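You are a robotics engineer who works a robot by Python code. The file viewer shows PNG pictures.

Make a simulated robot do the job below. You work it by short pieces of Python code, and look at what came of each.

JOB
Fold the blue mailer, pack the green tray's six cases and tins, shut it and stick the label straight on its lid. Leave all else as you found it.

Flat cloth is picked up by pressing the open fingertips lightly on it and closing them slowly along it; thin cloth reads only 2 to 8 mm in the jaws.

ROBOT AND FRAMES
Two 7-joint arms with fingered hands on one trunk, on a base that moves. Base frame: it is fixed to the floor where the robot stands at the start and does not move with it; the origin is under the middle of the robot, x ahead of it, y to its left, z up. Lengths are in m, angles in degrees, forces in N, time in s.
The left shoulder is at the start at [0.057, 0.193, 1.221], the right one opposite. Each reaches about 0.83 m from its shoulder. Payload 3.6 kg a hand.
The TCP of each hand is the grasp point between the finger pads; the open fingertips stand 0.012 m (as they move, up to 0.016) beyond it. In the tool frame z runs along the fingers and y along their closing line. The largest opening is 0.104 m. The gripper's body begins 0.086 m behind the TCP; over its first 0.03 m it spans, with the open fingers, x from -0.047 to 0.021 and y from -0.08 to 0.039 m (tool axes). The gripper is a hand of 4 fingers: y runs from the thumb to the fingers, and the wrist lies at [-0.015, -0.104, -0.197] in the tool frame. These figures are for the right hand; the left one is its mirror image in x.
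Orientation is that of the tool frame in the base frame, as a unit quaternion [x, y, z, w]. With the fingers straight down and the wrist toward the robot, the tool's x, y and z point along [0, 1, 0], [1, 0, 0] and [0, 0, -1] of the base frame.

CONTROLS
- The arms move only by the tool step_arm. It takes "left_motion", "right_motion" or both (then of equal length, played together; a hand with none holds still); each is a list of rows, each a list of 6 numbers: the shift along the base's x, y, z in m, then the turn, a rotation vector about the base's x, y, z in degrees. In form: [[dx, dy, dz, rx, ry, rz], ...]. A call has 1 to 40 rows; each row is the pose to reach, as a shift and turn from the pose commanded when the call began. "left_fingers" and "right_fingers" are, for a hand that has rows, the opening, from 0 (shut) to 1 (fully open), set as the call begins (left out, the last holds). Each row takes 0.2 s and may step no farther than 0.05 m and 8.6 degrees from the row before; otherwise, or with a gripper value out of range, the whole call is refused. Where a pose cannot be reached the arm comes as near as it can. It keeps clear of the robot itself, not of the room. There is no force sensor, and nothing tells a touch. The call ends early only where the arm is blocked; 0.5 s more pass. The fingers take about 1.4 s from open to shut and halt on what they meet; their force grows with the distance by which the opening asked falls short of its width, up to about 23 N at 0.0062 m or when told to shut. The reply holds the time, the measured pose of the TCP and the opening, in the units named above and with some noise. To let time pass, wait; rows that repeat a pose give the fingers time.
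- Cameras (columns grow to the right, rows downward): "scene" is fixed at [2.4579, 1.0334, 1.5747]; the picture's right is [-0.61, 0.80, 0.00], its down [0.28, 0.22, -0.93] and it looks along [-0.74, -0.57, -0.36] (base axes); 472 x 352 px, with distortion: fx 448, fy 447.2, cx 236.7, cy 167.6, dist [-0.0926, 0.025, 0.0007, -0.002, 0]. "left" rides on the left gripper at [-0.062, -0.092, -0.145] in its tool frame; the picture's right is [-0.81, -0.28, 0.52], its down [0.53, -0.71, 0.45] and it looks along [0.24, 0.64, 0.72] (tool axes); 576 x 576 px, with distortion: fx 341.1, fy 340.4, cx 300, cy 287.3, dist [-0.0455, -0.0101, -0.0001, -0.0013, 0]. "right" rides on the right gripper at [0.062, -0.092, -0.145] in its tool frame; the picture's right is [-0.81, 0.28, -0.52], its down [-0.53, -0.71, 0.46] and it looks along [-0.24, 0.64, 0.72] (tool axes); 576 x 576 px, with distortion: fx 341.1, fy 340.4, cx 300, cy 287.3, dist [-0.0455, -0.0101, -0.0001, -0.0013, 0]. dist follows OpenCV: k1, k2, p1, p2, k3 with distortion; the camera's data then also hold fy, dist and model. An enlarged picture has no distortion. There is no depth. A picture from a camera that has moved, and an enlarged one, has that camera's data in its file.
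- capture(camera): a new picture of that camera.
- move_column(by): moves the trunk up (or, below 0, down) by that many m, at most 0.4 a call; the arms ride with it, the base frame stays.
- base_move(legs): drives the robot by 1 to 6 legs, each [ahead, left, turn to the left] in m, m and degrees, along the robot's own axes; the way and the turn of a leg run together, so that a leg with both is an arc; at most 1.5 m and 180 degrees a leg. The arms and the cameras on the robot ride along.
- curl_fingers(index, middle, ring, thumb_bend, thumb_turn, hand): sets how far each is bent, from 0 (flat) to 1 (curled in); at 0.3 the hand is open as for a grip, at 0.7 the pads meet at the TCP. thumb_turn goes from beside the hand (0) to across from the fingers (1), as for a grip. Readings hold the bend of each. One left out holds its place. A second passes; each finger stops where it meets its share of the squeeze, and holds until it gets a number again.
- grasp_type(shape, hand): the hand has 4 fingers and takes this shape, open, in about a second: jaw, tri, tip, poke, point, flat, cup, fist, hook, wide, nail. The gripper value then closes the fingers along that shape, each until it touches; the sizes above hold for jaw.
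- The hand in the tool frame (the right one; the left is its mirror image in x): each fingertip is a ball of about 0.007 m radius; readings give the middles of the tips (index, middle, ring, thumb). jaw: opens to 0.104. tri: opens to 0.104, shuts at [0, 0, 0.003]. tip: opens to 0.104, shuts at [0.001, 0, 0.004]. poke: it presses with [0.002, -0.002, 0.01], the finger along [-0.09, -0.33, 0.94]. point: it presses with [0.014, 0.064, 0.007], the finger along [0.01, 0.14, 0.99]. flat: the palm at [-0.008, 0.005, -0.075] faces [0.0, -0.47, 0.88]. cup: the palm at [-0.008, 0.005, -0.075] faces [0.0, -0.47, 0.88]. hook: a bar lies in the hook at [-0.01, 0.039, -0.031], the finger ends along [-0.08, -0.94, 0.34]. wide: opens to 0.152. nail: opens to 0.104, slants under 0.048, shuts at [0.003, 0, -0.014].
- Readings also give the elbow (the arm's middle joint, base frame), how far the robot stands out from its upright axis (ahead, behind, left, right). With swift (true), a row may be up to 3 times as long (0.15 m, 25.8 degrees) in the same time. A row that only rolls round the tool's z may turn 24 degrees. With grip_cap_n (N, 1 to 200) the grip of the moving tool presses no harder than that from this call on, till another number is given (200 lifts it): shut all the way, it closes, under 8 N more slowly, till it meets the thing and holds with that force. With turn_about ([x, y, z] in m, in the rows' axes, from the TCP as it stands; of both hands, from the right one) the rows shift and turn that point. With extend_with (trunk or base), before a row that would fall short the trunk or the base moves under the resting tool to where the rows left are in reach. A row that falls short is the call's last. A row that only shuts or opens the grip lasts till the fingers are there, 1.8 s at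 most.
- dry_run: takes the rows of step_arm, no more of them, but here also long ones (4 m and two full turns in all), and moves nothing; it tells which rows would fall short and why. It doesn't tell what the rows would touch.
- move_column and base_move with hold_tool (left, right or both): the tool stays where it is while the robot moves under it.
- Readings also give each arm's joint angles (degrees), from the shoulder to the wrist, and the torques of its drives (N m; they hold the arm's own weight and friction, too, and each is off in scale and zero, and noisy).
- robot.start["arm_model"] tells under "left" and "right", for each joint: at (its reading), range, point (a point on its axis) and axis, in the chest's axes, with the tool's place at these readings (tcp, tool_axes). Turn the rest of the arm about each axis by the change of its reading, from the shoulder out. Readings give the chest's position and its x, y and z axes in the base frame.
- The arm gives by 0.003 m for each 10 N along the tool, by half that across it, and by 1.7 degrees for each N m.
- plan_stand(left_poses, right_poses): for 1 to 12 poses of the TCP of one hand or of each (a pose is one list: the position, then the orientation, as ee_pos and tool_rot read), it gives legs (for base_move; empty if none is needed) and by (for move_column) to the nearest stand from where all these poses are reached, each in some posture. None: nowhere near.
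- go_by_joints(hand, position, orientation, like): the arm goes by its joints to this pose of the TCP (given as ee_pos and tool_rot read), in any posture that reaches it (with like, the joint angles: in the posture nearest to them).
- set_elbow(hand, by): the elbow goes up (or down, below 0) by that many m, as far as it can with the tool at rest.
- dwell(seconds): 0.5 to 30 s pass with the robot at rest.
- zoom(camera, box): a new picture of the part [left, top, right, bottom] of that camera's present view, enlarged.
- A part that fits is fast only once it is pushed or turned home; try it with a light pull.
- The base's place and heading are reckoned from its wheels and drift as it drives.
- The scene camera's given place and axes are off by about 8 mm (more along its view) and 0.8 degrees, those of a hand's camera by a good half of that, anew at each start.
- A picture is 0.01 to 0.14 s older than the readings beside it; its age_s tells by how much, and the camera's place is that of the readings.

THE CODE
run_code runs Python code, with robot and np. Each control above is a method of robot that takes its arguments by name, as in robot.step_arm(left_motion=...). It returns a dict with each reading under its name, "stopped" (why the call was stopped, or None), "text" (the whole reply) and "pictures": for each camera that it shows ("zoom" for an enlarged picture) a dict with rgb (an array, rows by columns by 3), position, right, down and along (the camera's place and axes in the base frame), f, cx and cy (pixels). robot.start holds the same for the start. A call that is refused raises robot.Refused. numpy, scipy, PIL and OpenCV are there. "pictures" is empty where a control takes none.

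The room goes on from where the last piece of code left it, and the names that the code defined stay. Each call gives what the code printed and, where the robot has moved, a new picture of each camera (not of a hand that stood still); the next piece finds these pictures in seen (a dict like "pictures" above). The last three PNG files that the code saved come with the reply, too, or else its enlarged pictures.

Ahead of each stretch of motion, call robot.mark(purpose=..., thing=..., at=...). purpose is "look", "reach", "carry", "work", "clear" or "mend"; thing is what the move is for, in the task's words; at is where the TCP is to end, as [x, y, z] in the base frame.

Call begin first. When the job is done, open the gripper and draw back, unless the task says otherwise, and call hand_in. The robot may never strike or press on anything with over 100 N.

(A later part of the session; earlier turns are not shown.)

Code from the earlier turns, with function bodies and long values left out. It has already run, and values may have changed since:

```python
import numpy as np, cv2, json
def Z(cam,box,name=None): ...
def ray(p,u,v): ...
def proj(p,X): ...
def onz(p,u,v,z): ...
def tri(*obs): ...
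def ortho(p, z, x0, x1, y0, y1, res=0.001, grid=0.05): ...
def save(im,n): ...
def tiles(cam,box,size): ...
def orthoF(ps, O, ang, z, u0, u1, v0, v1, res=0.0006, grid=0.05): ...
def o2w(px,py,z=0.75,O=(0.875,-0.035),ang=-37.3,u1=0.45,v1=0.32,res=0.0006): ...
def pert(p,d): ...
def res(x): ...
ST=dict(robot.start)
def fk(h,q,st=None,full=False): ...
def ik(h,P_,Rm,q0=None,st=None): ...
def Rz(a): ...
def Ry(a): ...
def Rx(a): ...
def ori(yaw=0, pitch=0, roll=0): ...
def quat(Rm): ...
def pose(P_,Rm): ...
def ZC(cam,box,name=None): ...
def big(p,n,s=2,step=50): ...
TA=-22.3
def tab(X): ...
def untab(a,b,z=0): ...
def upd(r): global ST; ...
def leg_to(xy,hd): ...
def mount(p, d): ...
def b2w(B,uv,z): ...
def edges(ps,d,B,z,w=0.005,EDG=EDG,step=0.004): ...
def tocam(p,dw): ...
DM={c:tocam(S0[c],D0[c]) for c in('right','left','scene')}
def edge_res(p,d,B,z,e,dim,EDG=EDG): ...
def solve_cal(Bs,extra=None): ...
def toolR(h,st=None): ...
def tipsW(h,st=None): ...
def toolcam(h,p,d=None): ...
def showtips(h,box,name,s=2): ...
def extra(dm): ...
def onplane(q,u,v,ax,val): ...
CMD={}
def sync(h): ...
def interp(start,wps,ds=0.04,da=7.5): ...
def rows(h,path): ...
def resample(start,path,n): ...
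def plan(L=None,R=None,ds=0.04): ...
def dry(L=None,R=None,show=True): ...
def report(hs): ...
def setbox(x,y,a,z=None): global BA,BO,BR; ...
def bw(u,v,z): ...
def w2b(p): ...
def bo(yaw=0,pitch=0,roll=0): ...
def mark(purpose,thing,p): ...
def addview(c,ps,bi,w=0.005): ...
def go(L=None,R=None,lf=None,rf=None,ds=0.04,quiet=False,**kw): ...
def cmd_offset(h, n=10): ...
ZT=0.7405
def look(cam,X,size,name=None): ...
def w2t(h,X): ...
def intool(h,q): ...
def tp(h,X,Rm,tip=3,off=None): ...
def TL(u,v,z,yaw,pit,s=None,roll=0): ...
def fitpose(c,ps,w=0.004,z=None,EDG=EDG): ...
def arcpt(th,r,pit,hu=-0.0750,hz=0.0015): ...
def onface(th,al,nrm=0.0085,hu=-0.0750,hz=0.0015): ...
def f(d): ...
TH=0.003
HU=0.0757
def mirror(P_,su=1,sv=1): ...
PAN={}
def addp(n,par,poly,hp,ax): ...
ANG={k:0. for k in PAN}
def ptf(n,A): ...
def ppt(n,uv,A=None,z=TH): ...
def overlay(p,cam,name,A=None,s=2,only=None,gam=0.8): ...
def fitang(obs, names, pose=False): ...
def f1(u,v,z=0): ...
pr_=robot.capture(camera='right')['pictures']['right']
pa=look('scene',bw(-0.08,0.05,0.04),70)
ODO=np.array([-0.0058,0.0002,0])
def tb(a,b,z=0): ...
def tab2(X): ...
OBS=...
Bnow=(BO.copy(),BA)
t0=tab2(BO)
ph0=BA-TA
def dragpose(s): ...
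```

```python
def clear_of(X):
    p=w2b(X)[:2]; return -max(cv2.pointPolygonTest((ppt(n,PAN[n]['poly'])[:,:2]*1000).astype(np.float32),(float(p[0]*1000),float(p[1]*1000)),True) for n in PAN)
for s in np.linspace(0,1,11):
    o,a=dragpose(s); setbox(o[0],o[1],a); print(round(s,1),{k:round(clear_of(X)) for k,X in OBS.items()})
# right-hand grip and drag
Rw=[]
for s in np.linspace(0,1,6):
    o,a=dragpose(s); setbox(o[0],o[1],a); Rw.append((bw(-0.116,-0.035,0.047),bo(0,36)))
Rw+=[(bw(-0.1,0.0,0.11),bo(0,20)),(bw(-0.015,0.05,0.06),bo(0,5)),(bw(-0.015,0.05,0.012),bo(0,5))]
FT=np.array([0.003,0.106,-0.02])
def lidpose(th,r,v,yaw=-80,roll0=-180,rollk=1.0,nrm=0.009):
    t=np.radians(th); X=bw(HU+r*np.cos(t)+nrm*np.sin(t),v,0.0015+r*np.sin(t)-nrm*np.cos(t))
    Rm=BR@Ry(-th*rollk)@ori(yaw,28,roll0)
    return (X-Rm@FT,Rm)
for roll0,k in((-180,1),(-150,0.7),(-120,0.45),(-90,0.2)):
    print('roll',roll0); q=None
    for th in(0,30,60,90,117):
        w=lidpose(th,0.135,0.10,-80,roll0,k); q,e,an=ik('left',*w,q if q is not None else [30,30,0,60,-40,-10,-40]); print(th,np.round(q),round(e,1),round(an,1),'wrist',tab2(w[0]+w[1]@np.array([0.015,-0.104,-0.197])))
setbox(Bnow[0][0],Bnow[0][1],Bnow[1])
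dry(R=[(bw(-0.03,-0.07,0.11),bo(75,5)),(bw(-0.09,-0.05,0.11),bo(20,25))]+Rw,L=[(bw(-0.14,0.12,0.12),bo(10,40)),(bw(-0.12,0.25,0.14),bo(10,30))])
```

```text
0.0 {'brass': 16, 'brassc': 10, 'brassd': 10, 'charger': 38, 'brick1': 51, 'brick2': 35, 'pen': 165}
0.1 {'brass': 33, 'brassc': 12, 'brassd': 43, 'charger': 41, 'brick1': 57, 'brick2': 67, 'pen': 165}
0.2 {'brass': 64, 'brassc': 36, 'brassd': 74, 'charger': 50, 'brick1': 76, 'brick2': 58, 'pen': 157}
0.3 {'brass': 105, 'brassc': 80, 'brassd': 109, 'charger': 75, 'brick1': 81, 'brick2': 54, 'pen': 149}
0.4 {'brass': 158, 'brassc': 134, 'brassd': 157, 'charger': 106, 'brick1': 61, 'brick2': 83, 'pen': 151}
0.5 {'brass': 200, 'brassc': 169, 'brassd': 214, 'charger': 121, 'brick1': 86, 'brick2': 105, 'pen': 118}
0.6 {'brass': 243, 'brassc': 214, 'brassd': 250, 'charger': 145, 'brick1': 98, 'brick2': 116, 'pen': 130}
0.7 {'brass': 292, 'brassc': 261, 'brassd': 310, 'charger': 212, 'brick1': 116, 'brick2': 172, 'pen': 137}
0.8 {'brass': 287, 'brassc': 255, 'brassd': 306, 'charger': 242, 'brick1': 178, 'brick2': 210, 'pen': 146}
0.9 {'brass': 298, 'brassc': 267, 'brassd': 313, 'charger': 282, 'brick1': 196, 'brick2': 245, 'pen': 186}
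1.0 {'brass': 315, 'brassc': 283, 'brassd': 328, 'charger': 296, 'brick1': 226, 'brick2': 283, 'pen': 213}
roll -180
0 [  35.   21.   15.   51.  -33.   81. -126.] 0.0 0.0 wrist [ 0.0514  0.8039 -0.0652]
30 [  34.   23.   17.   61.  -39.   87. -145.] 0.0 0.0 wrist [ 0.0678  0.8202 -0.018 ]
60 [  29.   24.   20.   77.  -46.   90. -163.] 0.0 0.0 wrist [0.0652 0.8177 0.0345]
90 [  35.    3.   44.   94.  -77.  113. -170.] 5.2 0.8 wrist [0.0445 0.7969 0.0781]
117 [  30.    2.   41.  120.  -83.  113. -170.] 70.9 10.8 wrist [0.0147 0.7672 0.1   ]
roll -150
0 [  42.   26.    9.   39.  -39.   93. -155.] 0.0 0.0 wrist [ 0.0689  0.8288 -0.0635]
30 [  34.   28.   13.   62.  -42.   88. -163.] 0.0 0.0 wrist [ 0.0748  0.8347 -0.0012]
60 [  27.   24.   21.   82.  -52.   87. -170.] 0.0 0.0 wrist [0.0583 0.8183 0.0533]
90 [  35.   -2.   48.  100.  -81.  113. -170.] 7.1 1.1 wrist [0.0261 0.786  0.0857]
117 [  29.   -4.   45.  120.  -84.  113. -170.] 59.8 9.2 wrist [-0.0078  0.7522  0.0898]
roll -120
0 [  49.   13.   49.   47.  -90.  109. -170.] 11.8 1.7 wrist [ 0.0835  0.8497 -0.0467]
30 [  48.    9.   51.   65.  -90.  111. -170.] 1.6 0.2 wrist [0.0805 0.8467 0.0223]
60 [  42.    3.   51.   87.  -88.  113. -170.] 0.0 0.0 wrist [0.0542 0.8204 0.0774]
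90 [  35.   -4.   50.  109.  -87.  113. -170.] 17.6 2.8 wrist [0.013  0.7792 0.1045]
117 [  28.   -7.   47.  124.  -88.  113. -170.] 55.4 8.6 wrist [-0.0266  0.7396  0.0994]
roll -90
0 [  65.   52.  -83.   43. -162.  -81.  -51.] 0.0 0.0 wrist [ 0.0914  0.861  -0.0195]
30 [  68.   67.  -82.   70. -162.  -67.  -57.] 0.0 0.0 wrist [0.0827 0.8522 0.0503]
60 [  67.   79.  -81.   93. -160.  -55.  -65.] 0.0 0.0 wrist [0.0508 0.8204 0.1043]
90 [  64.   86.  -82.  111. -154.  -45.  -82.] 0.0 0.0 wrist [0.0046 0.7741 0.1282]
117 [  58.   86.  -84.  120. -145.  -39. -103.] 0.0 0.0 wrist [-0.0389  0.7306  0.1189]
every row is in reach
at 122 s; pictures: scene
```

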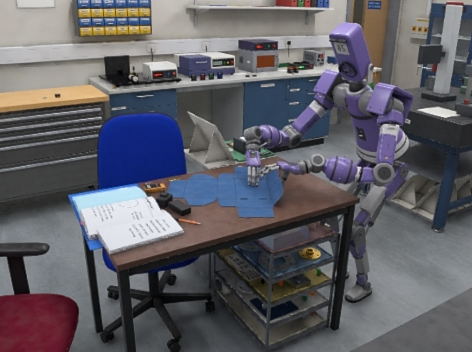

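```python
RT=Rz(TA)
def to(yaw=0,pitch=0,roll=0): return RT@ori(yaw,pitch,roll)
def onwall(th,al,v): t=np.radians(th); return bw(-HU-al*np.cos(t),v,0.0015+al*np.sin(t))
pr=w2b(CMD['right'][0])
Lw=[(bw(-0.105,0.075,0.088),CMD['left'][1],0.02),(bw(-0.14,0.11,0.125),bo(14,40)),(tb(0.24,0.60,0.15),to(-15,34,-25)),(tb(0.21,0.70,0.15),to(-25,28,-70))]
Rw=[(bw(pr[0],pr[1],0.05),CMD['right'][1],0.02),(bw(-0.04,-0.07,0.11),bo(70,5)),(bw(-0.11,-0.05,0.125),bo(30,22)),(onwall(49,0.115,-0.04),bo(0,36))]
dry(L=Lw,R=Rw)
mark('reach','front wall of the blue mailer',onwall(49,0.058,-0.04))
go(L=Lw,R=Rw,rf=0.55)
overlay(robot.capture(camera='right')['pictures']['right'],'right','z1.png',s=1)
```

```text
every row is in reach
left t 127.9 box [-0.326   0.2655  0.151 ] err mm [-0.8 -1.   1. ] deg [-0.2  0.3 -0.3] open 0.104 bend [0.3, 0.3, 0.3, 0.33, 0.97]
   q [56.1, 80.7, -52.1, 83.4, 6.8, 50.4, 132.6] tau [7.34, 13.16, 6.66, 0.36, 0.53, 0.52, -0.05]
   tips [[-0.0059, 0.0582, 0.003], [0.0104, 0.0596, 0.0035], [0.0269, 0.0604, -0.0001], [-0.0004, -0.0591, 0.0019]]
right t 127.9 box [-0.1517 -0.0396  0.0898] err mm [-0.5  0.4  1.5] deg [ 0.2 -0.2  0.1] open 0.0569 bend [0.48, 0.48, 0.48, 0.48, 1.0]
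   q [46.6, 0.5, -55.4, 109.7, -60.5, -97.2, 63.9] tau [9.12, -4.42, 1.71, 5.78, -0.95, 0.56, -0.02]
   tips [[0.0056, 0.0358, 0.0033], [-0.0111, 0.0352, 0.004], [-0.027, 0.0377, 0.0], [-0.0005, -0.0356, 0.0036]]
at 128 s; pictures: scene, right, left, z1.png
```

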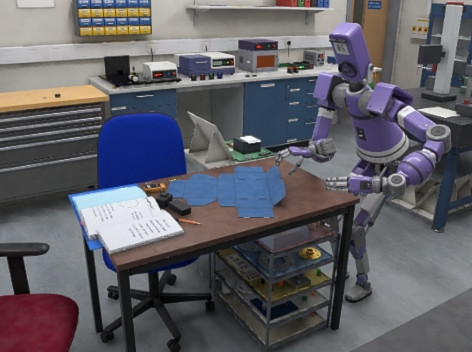

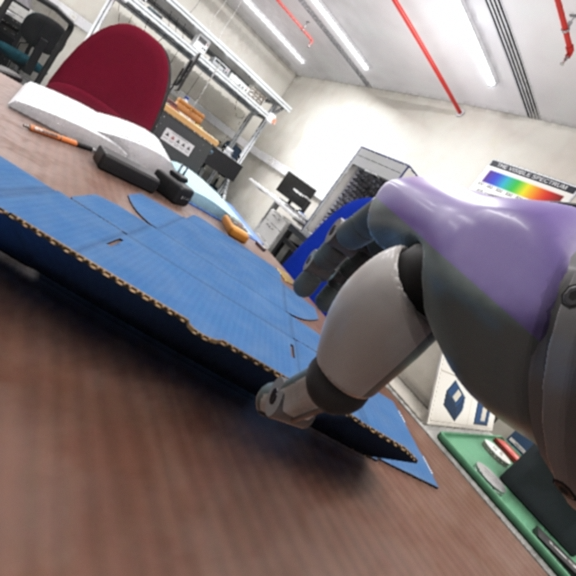

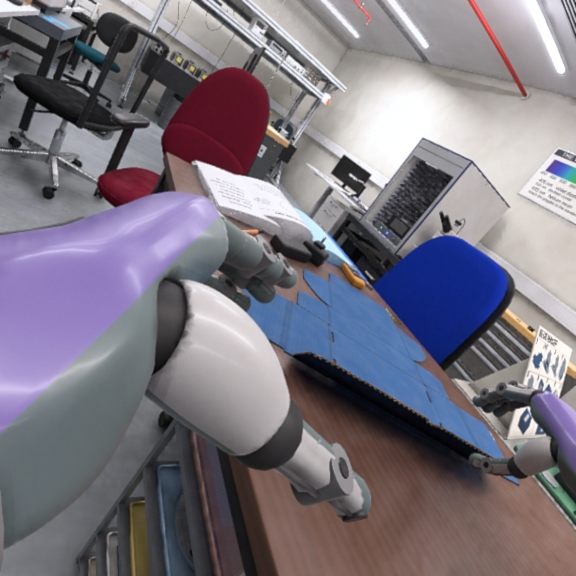

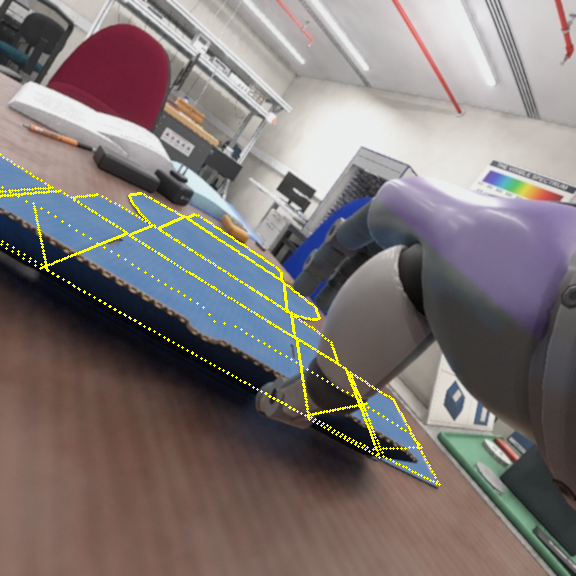

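```python
Z('left',[480,320,576,440],'z1.png')
pq=Z('left',[495,322,576,403]); save(cv2.resize(pq['rgb'],None,fx=1.7,fy=1.7,interpolation=cv2.INTER_CUBIC),'z2.png')
pr_=robot.capture(camera='right')['pictures']['right']
fitang([(pr_,'right','front',(-0.148,0),(205,338)),(pr_,'right','efR',(-0.140,-0.1878),(415,458))],['front'])
overlay(look('scene',bw(-0.08,0.0,0.04),79),'scene','z3.png')
```

```text
{'front': np.float64(39.9)} [] res [ 0.  -1.1  3.6  2.2]
at 128 s; pictures: z1.png, z2.png, z3.png
```

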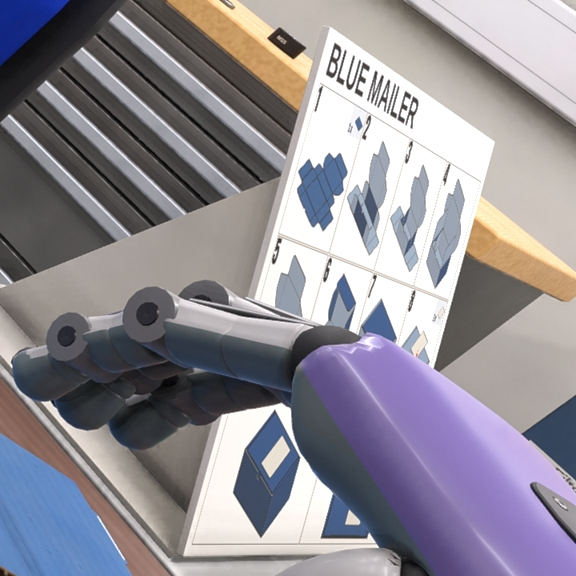

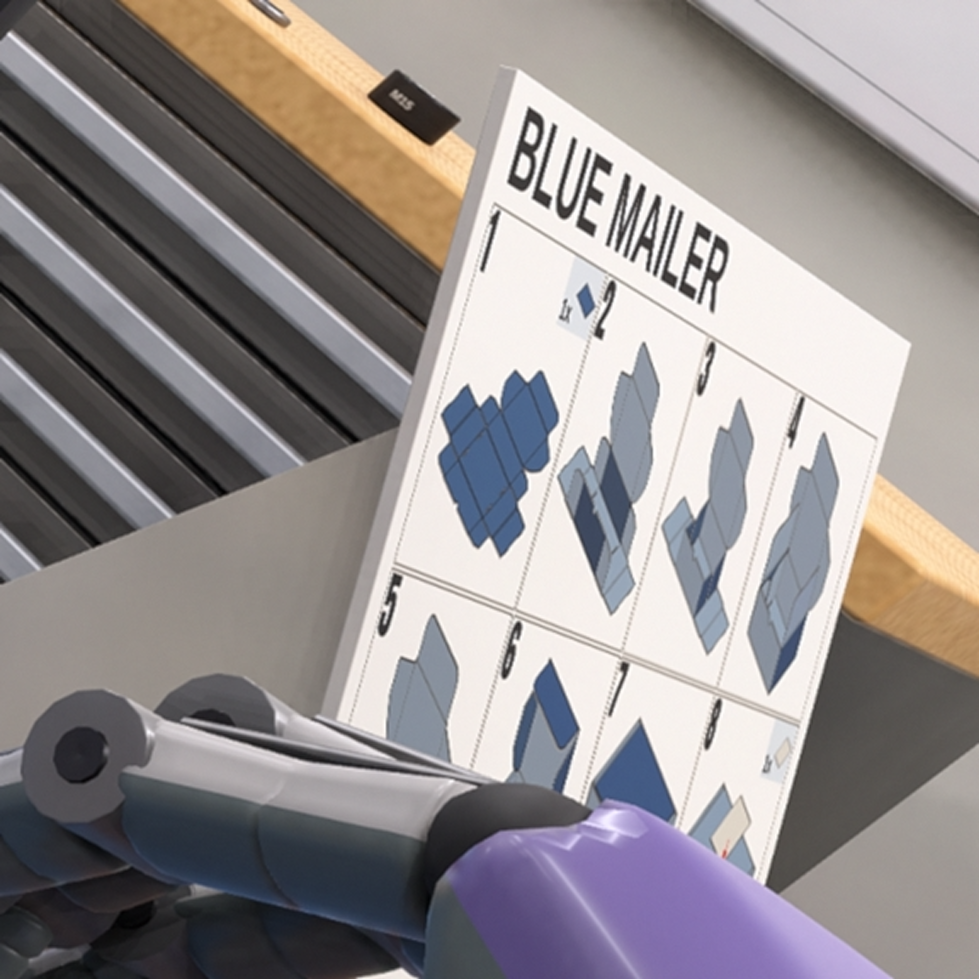

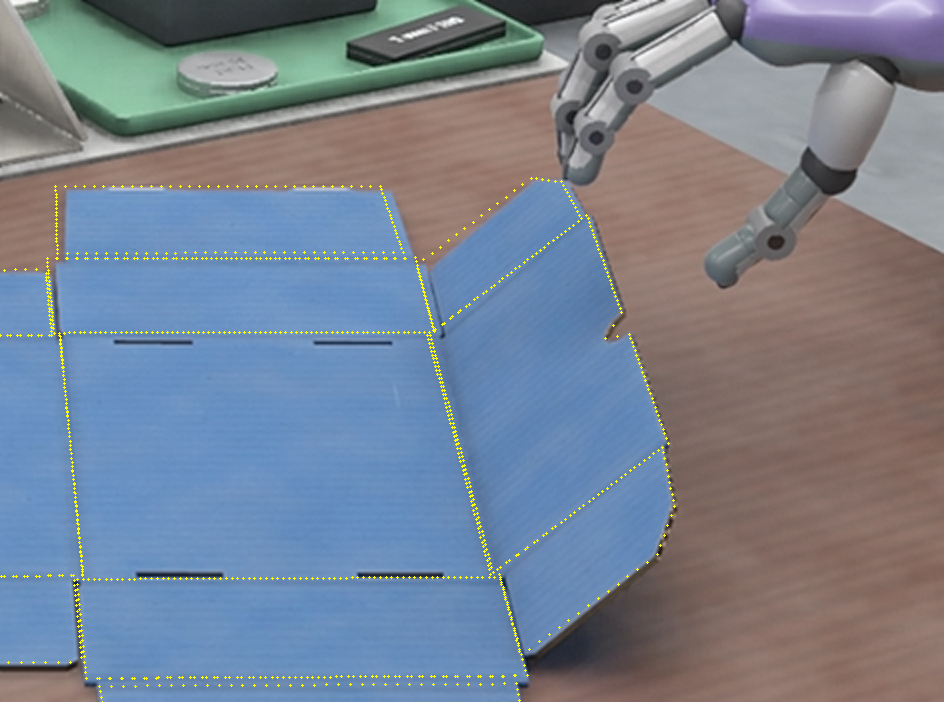

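```python
CARD=pq
G=(43,0.062,-0.04); PIT=42
Rw=[]
for s in np.linspace(0,1,6):
    o,a=dragpose(s); setbox(o[0],o[1],a); Rw.append((onwall(*G),bo(0,PIT)))
setbox(Bnow[0][0],Bnow[0][1],Bnow[1])
dry(R=Rw)
go(R=[(onwall(42,0.095,-0.04),bo(0,PIT)),(onwall(*G),bo(0,PIT),0.015)],rf=0.5,quiet=True)
go(R=[CMD['right']],rf=0,grip_cap_n=18)
look('scene',onwall(*G),60,'z1.png');
```

```text
every row is in reach
right t 131.4 box [-0.1214 -0.0401  0.0424] err mm [-0.3 -0.1 -1.4] deg [-0.1 -0.1  0.1] open 0.0004 bend [0.7, 0.71, 0.71, 0.69, 1.0]
   q [47.1, 4.3, -56.8, 98.8, -63.2, -90.5, 76.3] tau [10.12, -3.76, 1.81, 5.73, -1.19, 0.25, 0.08]
   tips [[0.0067, 0.0036, 0.0036], [-0.0112, 0.0056, 0.0026], [-0.0276, 0.0022, 0.0008], [0.0, -0.0089, 0.0027]]
at 131 s; pictures: scene, right, z1.png
```

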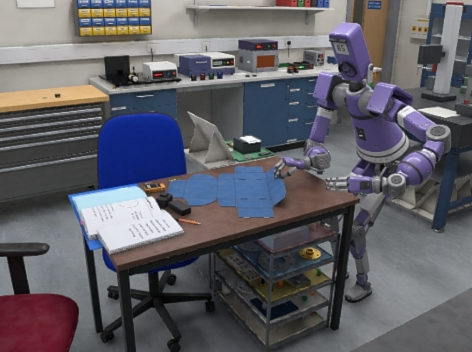

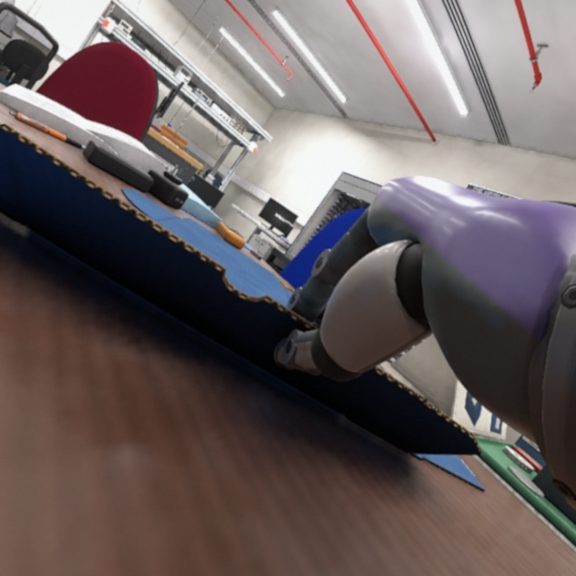

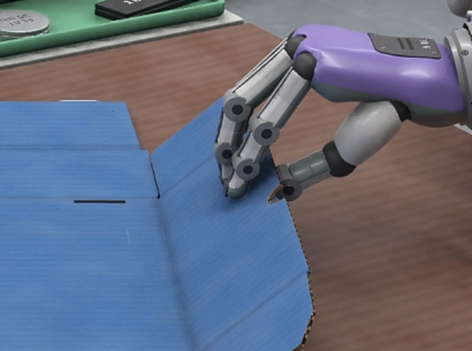

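```python
Rw=[]
for s in np.linspace(0,1,17)[1:]:
    o,a=dragpose(s); setbox(o[0],o[1],a); Rw.append((onwall(*G)+[0,0,0.001],bo(0,PIT)))
mark('carry','blue mailer',Rw[-1][0])
go(R=Rw)
ANG['front']=43
pa=look('scene',bw(0.08,0.0,0.0),150); overlay(pa,'scene','z1.png')
pl_=robot.capture(camera='left')['pictures']['left']; overlay(pl_,'left','z2.png',s=1)
CARD=Z('left',[480,322,576,442]); save(CARD['rgb'],'z3.png')
```

```text
right t 135.1 box [-0.1201 -0.0416  0.0455] err mm [ 1.  -1.6  0.7] deg [ 0.2 -0.2 -0.3] open 0.0004 bend [0.69, 0.71, 0.72, 0.69, 1.0]
   q [50.2, 58.5, -68.1, 126.4, -53.8, -22.6, 96.3] tau [6.98, 5.49, 4.45, 5.54, -0.45, 0.02, -0.06]
   tips [[0.0127, 0.0027, 0.0044], [-0.0104, 0.0034, 0.0034], [-0.0267, 0.0011, -0.0009], [0.0043, -0.0092, 0.0024]]
at 135 s; pictures: scene, right, z1.png, z2.png, z3.png
```

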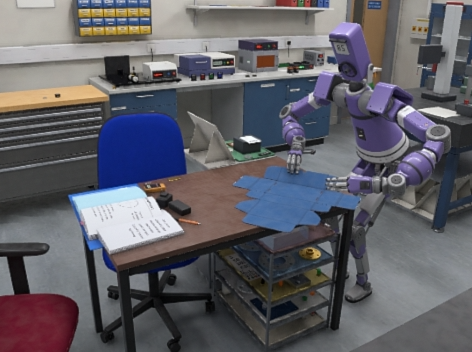

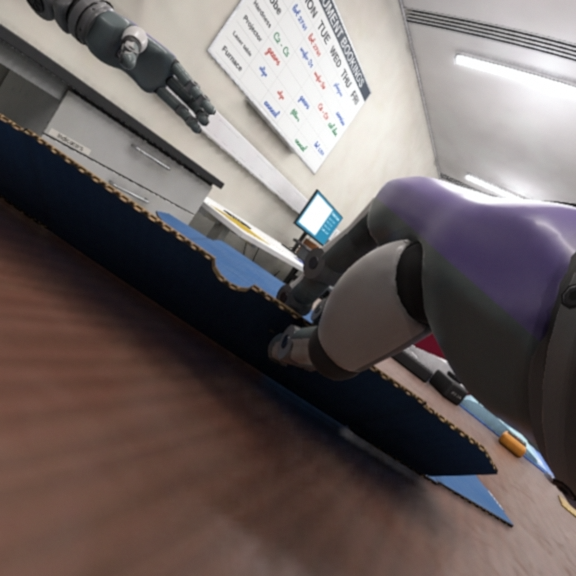

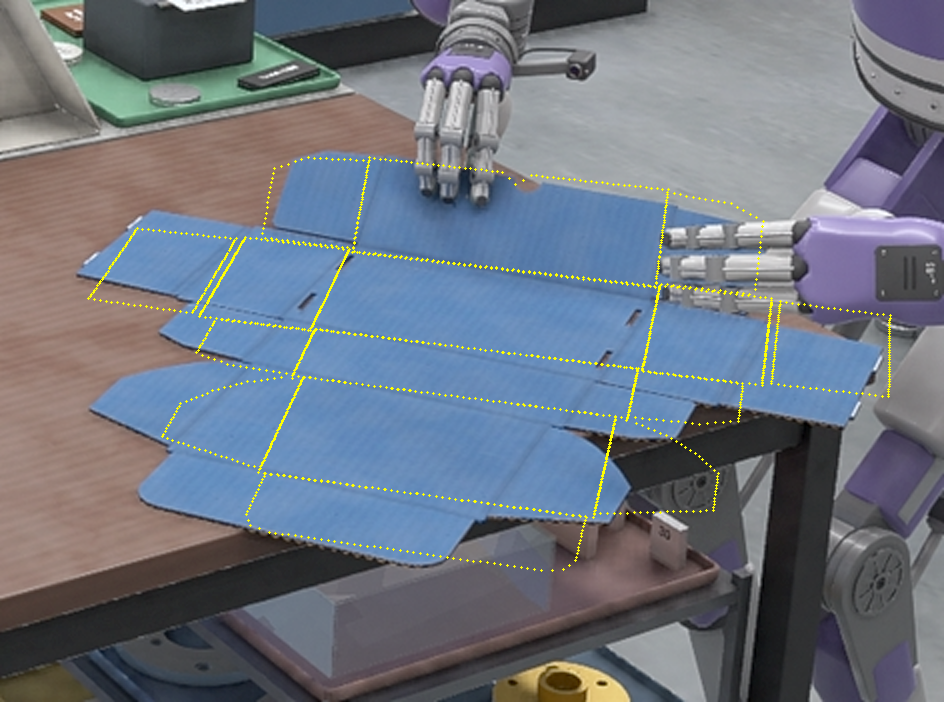

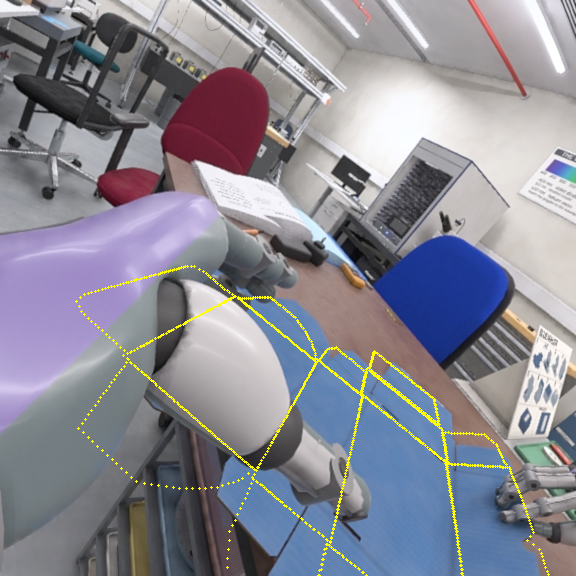

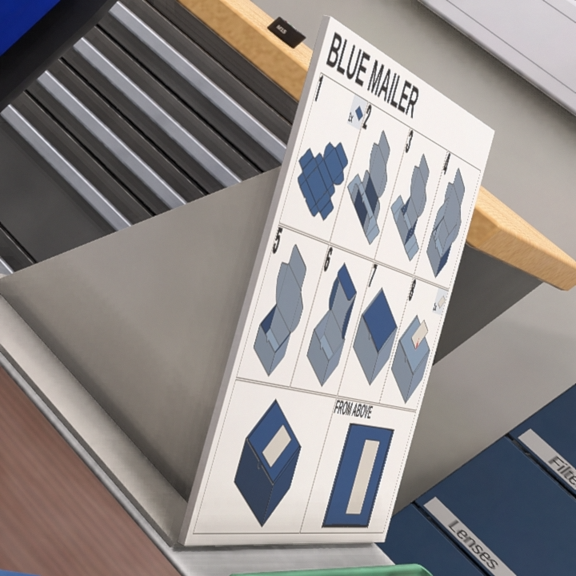

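```python
src=np.float32([[330,16],[495,131],[385,541],[185,545]]); dst=np.float32([[0,0],[900,0],[900,800],[0,800]])
save(cv2.warpPerspective(CARD['rgb'],cv2.getPerspectiveTransform(src,dst),(900,800),flags=cv2.INTER_CUBIC),'z3.png')
fitang([(pa,'scene','base',(0.0406,-0.112),(153,150)),(pa,'scene','base',(-0.0406,0.112),(316.5,158.7)),(pa,'scene','base',(0.0406,0.112),(302,179)),(pa,'scene','iwR',(0.0712,-0.2857),(38.5,136.5)),(pa,'scene','iwL',(0.0712,0.2857),(423,211.5)),(pa,'scene','dfR',(0.275,-0.1794),(45,204.5)),(pa,'scene','front',(-0.148,0),(263,95))],['front'],True)
print(tab2(BO),BA-TA)
overlay(pa,'scene','z1.png'); overlay(pl_,'left','z2.png',s=2)
# table edges
for uv in[(0,297),(200,250),(430,197)]: print(tab2(onz(mount(pa,DM['scene']),*uv,ZT)))
for uv in[(168,168),(232,455),(268,575)]: print(tab2(onz(mount(pl_,DM['left']),*uv,ZT)))
```

```text
{'front': np.float64(41.7)} [  7.4 -12.2  -9.6] res [ 0.7  0.3  0.3 -0.7  0.1  0.1 -0.1  0.3 -0.8  0.6  0.4 -0.3 -0.5  0.2]
[0.2138 0.4366 0.    ] 35.40294075108482
[0.7099 0.6359 0.    ]
[0.4308 0.6522 0.    ]
[0.0585 0.6765 0.    ]
[0.9517 0.6474 0.    ]
[0.2507 0.644  0.    ]
[0.1622 0.6386 0.    ]
at 135 s; pictures: z3.png, z1.png, z2.png
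```

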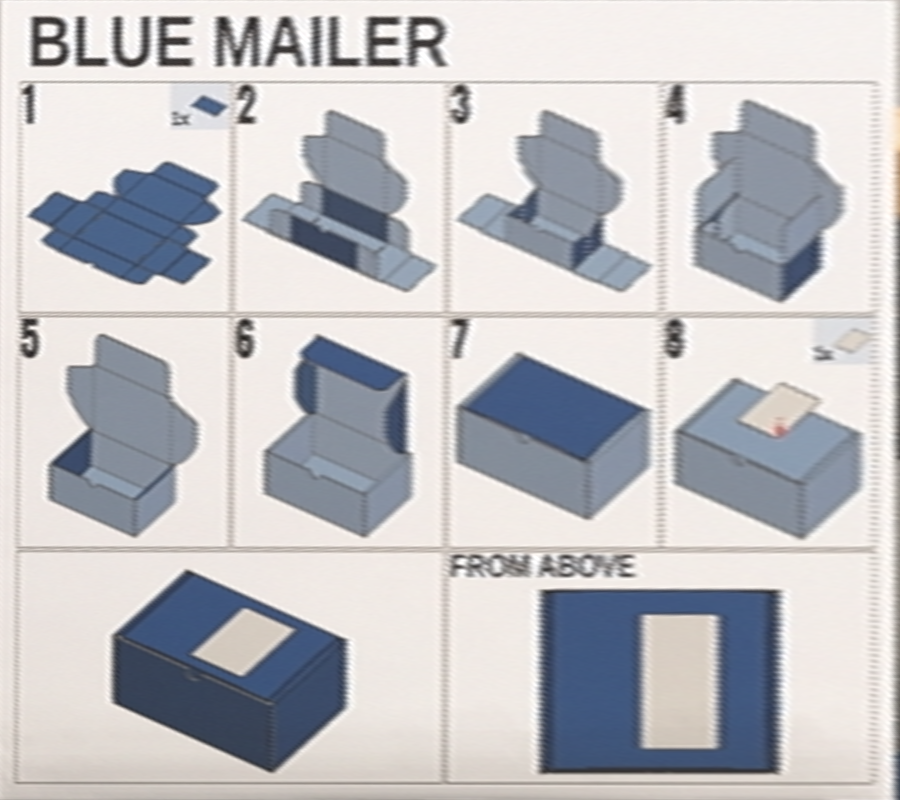

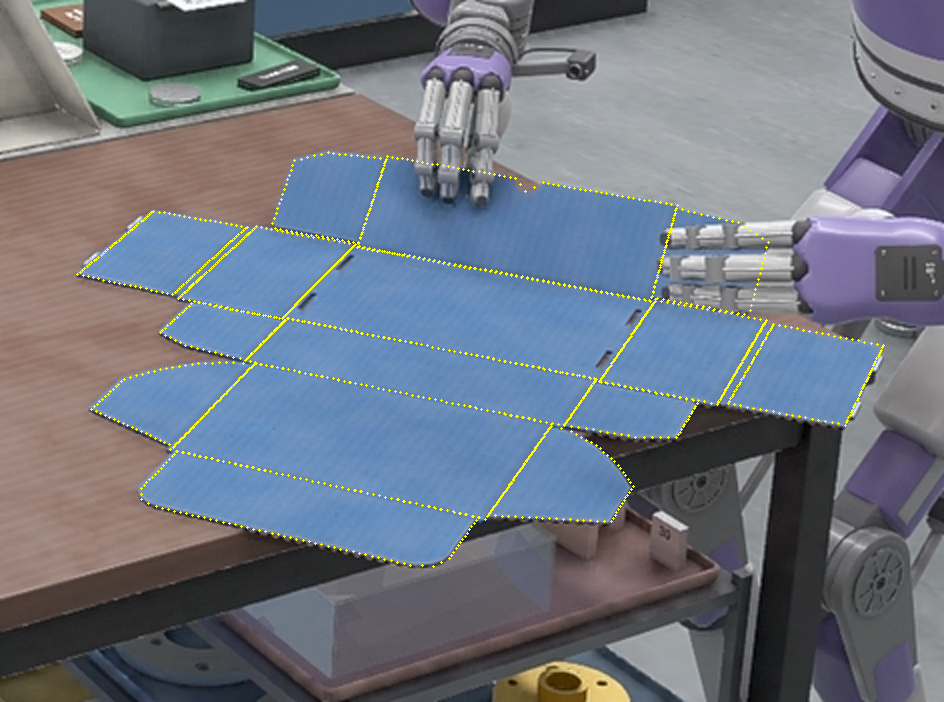

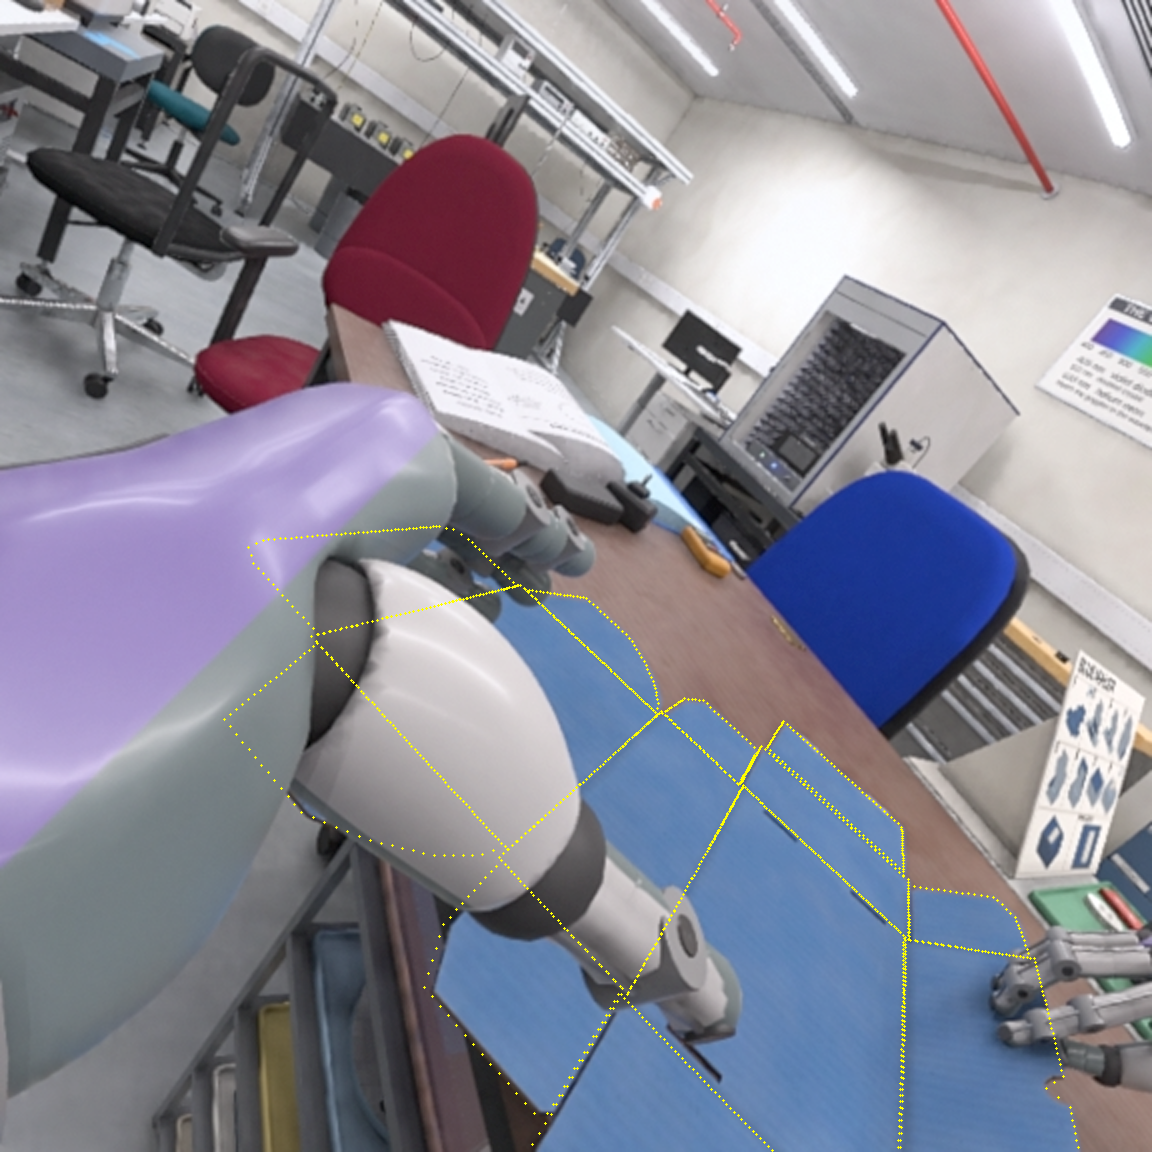

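```python
ANG['front']=40
Rg=CMD['right'][1]; pg=CMD['right'][0]
back=-Rg[:,2]
mark('reach','base of the blue mailer',bw(-0.035,0.075,0.012))
go(R=[(pg,Rg)],rf=0.4,quiet=True)
Rw=[(pg+back*0.04,Rg,0.02),(bw(-0.125,-0.01,0.105),bo(8,30)),(bw(-0.05,0.07,0.085),bo(10,20)),(bw(-0.045,0.075,0.05),bo(10,18))]
Lw=[(tb(0.23,0.74,0.13),to(-25,28,-80)),(tb(0.25,0.77,0.07),to(-25,28,-95))]
dry(L=Lw,R=Rw)
go(L=Lw,R=Rw)
upd(robot.grasp_type(shape='flat',hand='left'))
upd(robot.curl_fingers(index=0.58,middle=0.58,ring=0.58,thumb_bend=0.3,thumb_turn=0.0,hand='right'))
report(['left','right']); print(w2b(tipsW('right'))); print(w2b(tipsW('left')))
look('scene',bw(0.0,0.1,0.05),130,'z1.png');
```

```text
left hand would fall short: row 2, 3, 4 (row 2: the arm is stretched; short by 0.018 m and 4.0 degrees; the last pose is in reach with the trunk moved by -0.15 m; with extend_with the robot looks for a place from which the rows are in reach)
NOTE ['left hand out of reach, approached as far as the arm can: row 8 (row 8: the arm is stretched; short by 0.019 m and 4.0 degrees)']
left t 139.0 box [0.2136 0.2459 0.086 ] err mm [-9.  -4.9 16. ] deg [ 1.8 -3.4 -0.3] open 0.104 bend [0.3, 0.3, 0.3, 0.33, 0.97]
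   q [75.3, 45.1, -57.4, 11.4, -4.4, 93.5, 150.2] tau [10.32, 9.96, 2.32, -0.64, 0.83, 0.54, -0.11]
   tips [[-0.0059, 0.0582, 0.003], [0.0104, 0.0596, 0.0035], [0.0269, 0.0604, -0.0001], [-0.0004, -0.0591, 0.0019]]
right t 139.0 box [-0.0446  0.0748  0.0486] err mm [ 0.4 -0.2 -1.4] deg [-0.  -0.3  0.1] open 0.0413 bend [0.54, 0.54, 0.54, 0.54, 1.0]
   q [82.3, 27.0, -88.2, 124.1, 6.2, -62.2, 59.8] tau [12.85, -1.2, 5.9, 3.93, -0.72, 0.44, -0.02]
   tips [[0.006, 0.0279, 0.0044], [-0.011, 0.0275, 0.004], [-0.0266, 0.0282, 0.0], [0.0, -0.0284, 0.0037]]
left t 141.2 box [0.2138 0.2462 0.0858] err mm [-8.9 -4.7 15.8] deg [ 1.9 -3.4 -0.4] open 0.0001 bend [0.01, 0.0, 0.0, 0.7, 0.01]
   q [75.3, 45.1, -57.4, 11.4, -4.4, 93.5, 150.1] tau [10.73, 9.38, 2.4, 0.25, 0.85, 0.42, -0.14]
   tips [[-0.0106, 0.0932, -0.021], [0.0112, 0.1055, -0.0204], [0.0325, 0.0977, -0.0244], [-0.04, 0.0558, -0.0464]]
right t 141.2 box [-0.0442  0.0751  0.0488] err mm [ 0.8  0.1 -1.2] deg [-0.1 -0.3  0.2] open 0.075 bend [0.57, 0.57, 0.57, 0.32, 0.75]
   q [82.3, 26.9, -88.2, 124.1, 6.3, -62.3, 59.8] tau [12.23, -0.87, 5.83, 4.17, -0.76, 0.53, 0.02]
   tips [[0.0057, 0.0241, 0.0044], [-0.0106, 0.0245, 0.0037], [-0.0276, 0.0242, 0.0002], [0.036, -0.0614, -0.0026]]
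[[-0.0214  0.085   0.0522]
 [-0.0183  0.069   0.053 ]
 [-0.0167  0.052   0.0562]
 [-0.1088  0.1001  0.032 ]]
[[0.3037 0.2134 0.0952]
 [0.3133 0.2061 0.0733]
 [0.3085 0.2134 0.052 ]
 [0.2865 0.2553 0.1245]]
at 141 s; pictures: scene, right, left, z1.png
```

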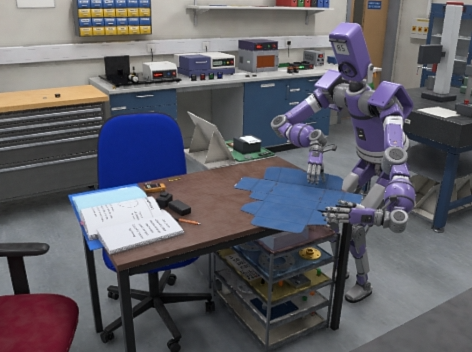

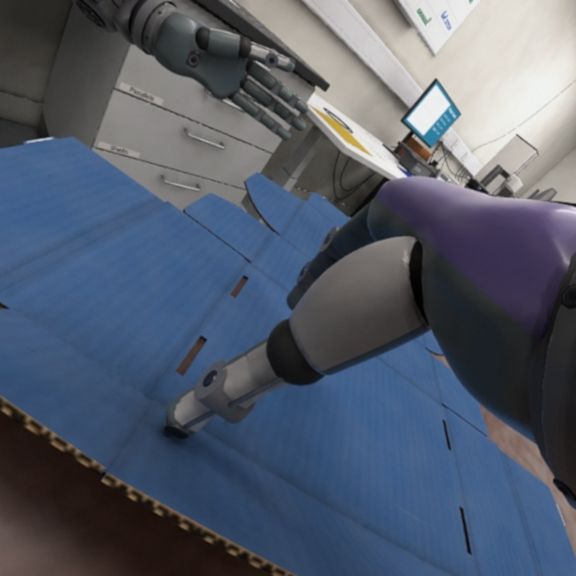

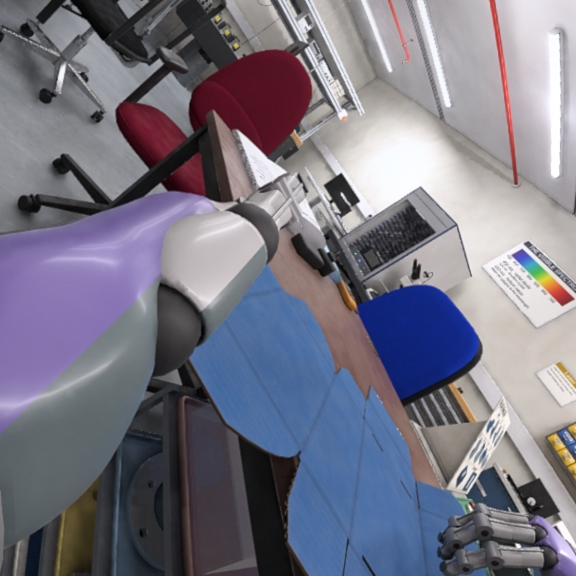

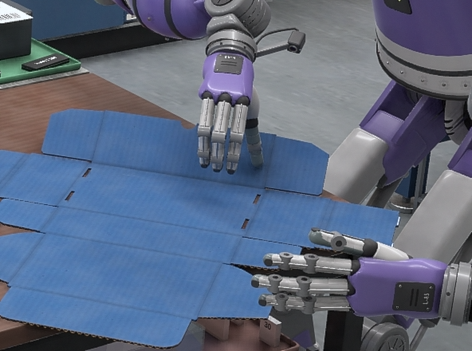

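```python
from scipy.optimize import brentq
def arcchain(a,b,Ltot,bulge,fr):
    a=np.array(a,float);b=np.array(b,float); c=np.linalg.norm(b-a); e=(b-a)/c
    n=np.array(bulge,float); n=n-e*(n@e); n/=np.linalg.norm(n)+1e-9
    if c>=Ltot*0.999: return [a+(b-a)*f for f in fr]
    h=brentq(lambda x:np.sin(x)/x-c/Ltot,1e-4,3.1); R_=Ltot/(2*h); ctr=(a+b)/2-n*R_*np.cos(h)
    return [ctr+R_*(np.cos((2*f-1)*h)*n+np.sin((2*f-1)*h)*e) for f in fr]
def handmodel(h,tips=None):
    s=1 if h=='right' else -1; tips=np.array(ST[h+'_fingertips'] if tips is None else tips,float); S=[]
    for i,(nm,x) in enumerate((('index',0.008),('middle',-0.011),('ring',-0.030))):
        m=np.array([s*x,0.031,-0.072]); e=tips[i]-m
        fr=np.linspace(0,1,9)
        for f,p in zip(fr,arcchain(m,tips[i],0.0935 if i==1 else 0.089,[0,e[2],-e[1]],fr)): S.append((nm+('T' if f==1 else '%d'%(f*8)),p,0.007 if f==1 else 0.0085))
    m=np.array([s*0.006,-0.022,-0.082]); e=tips[3]-m; fr=np.linspace(0,1,8)
    bl=[0,-e[2],e[1]] if abs(tips[3][0])<0.02 else [s,0,0]
    for f,p in zip(fr,arcchain(m,tips[3],0.0945,bl,fr)): S.append(('thumb'+('T' if f==1 else '%d'%round(f*7)),p,0.007 if f==1 else(0.013 if f<0.5 else 0.0085)))
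    for t in np.linspace(0.012,0.085,5):
        for x in(0.008,-0.011,-0.031): S.append(('palm',np.array([s*x,0.031-0.88*t,-0.072-0.47*t-0.003]),0.015))
    S+=[('ringw',np.array([-s*0.015,-0.058,-0.136]),0.04),('ringw',np.array([-s*0.015,-0.08,-0.165]),0.04),('wrist',np.array([-s*0.015,-0.104,-0.197]),0.055),('cam',np.array([s*0.062,-0.097,-0.151]),0.018),('cam',np.array([s*0.04,-0.085,-0.16]),0.012)]
    return [a for a,_,_ in S],np.array([p for _,p,_ in S]),np.array([r for _,_,r in S])
def pdist(n,X,A):
    R_,t=ptf(n,A); Y=(X-t)@R_; poly=(PAN[n]['poly']*1000).astype(np.float32)
    d2=np.array([max(0,-cv2.pointPolygonTest(poly,(float(y[0]*1000),float(y[1]*1000)),True))/1000 for y in Y])
    dz=np.maximum(0,np.abs(Y[:,2]-TH/2)-TH/2); return np.hypot(d2,dz)
def tdist(Xw):
    T_=np.array([tab2(x) for x in Xw]); lo=np.array([0.003,-0.33,-0.07]); hi=np.array([1.1,0.643,0]); 
    d=np.linalg.norm(np.maximum(0,np.maximum(lo-T_,T_-hi)),axis=1); return np.where(d>0,d,T_[:,2])
def clearance(M,w,A=None,top=4,skip=()):
    A=A or ANG; nm,Pp,r=M; Xw=Pp@w[1].T+w[0]; X=w2b(Xw); out=[]
    for n in PAN:
        if n in skip: continue
        d=pdist(n,X,A)-r; i=np.argmin(d); out.append((round(d[i]*1000,1),n,nm[i]))
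    d=tdist(Xw)-r; i=np.argmin(d); out.append((round(d[i]*1000,1),'table',nm[i]))
    return [(float(a),b,c) for a,b,c in sorted(out)[:top]]
def handhand(M1,w1,M2,w2):
    X=M1[1]@w1[1].T+w1[0]; Y=M2[1]@w2[1].T+w2[0]; D=np.linalg.norm(X[:,None]-Y[None],axis=2)-M1[2][:,None]-M2[2][None]
    i,j=np.unravel_index(np.argmin(D),D.shape); return (round(float(D[i,j])*1000),M1[0][i],M2[0][j])
def now(h): return (np.array(ST[h+'_ee_pos']),toolR(h))
def drawhand(p,cam,name,hs=('left','right'),s=2):
    q=mount(p,DM[cam]); im=cv2.resize(p['rgb'],None,fx=s,fy=s,interpolation=cv2.INTER_CUBIC)
    for h in hs:
        nm,Pp,r=handmodel(h); w=now(h); X=Pp@w[1].T+w[0]
        for x,rr in zip(X,r):
            z=(x-q['position'])@q['along']
            if z>0.05: c=proj(q,x)[0]; cv2.circle(im,(int(c[0]*s),int(c[1]*s)),int(rr/z*q['f']*s),(255,255,0),1)
    save(im,name)
pa=look('scene',bw(0.05,0.17,0.08),150); drawhand(pa,'scene','z1.png')
pr_=robot.capture(camera='right')['pictures']['right']; overlay(pr_,'right','z2.png')
print(clearance(handmodel('right'),now('right')),clearance(handmodel('left'),now('left')))
```

```text
[(-6.4, 'front', 'thumbT'), (8.2, 'efL', 'thumbT'), (25.0, 'table', 'thumbT'), (37.0, 'base', 'thumbT')] [(61.4, 'dfL', 'ringT'), (109.7, 'lid', 'ringT'), (114.1, 'tuck', 'ringT'), (148.2, 'table', 'ringT')]
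at 141 s; pictures: z1.png, z2.png
```

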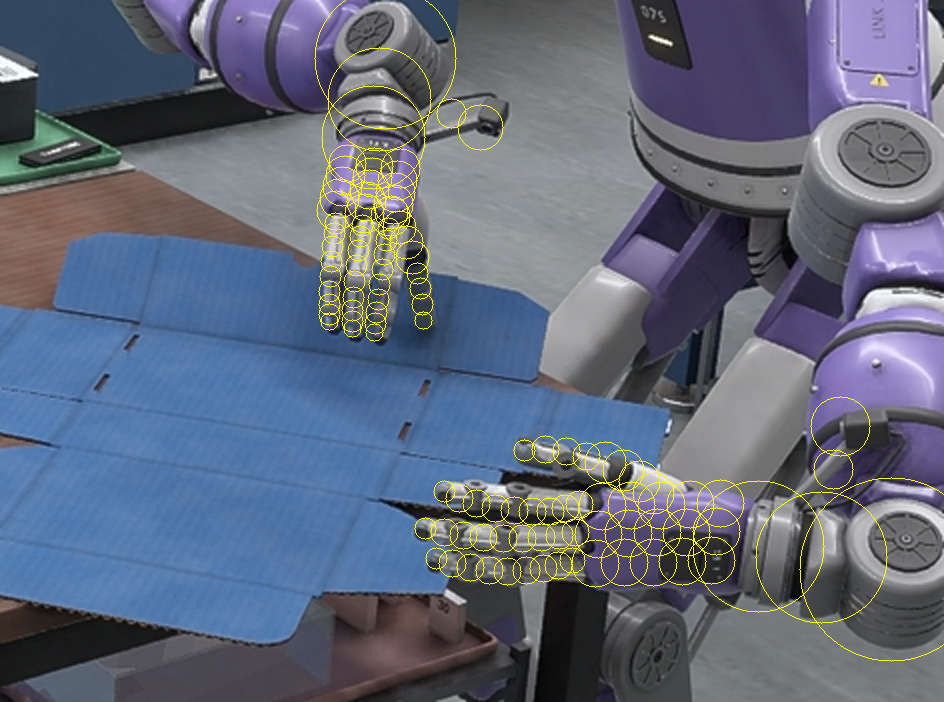

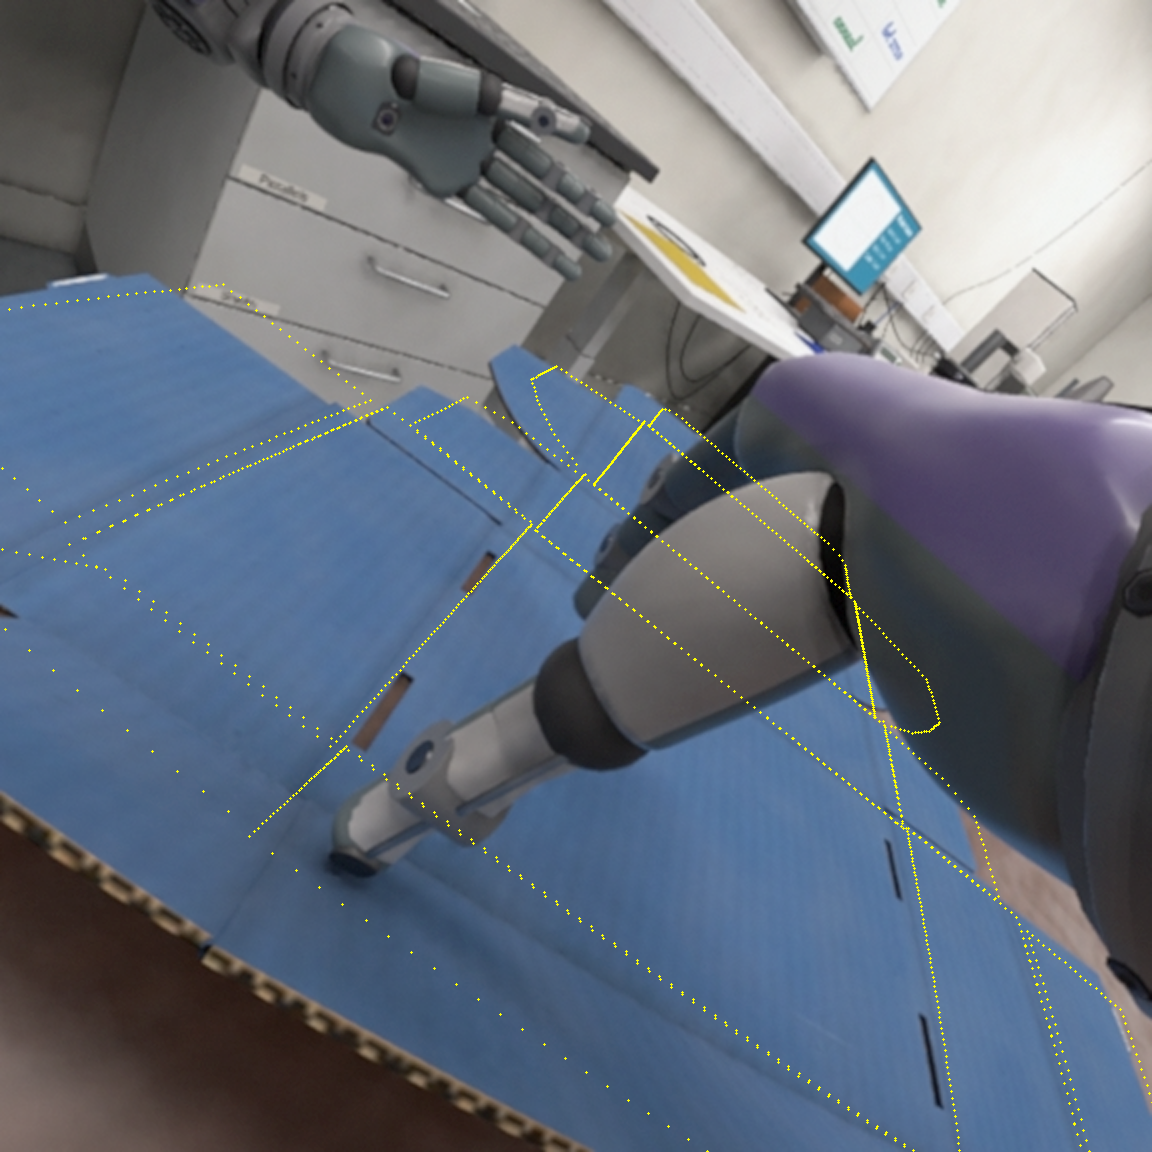

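```python
upd(robot.curl_fingers(thumb_bend=0.7,thumb_turn=0.0,hand='right')); report(['right'])
pr_=robot.capture(camera='right')['pictures']['right']
pa=look('scene',bw(0.08,0.05,0.0),150)
big(pr_,'z2.png'); big(pa,'z1.png')
```

```text
right t 142.5 box [-0.0442  0.0751  0.0488] err mm [ 0.8  0.1 -1.2] deg [-0.1 -0.3  0.2] open 0.0474 bend [0.57, 0.57, 0.57, 0.72, 0.56]
   q [82.3, 26.9, -88.2, 124.1, 6.3, -62.3, 59.8] tau [12.28, -0.55, 5.88, 4.13, -0.77, 0.54, 0.05]
   tips [[0.0057, 0.0241, 0.0044], [-0.0106, 0.0245, 0.0037], [-0.0276, 0.0242, 0.0002], [0.0577, -0.0063, -0.0107]]
at 142 s; pictures: scene, right, z2.png, z1.png
```

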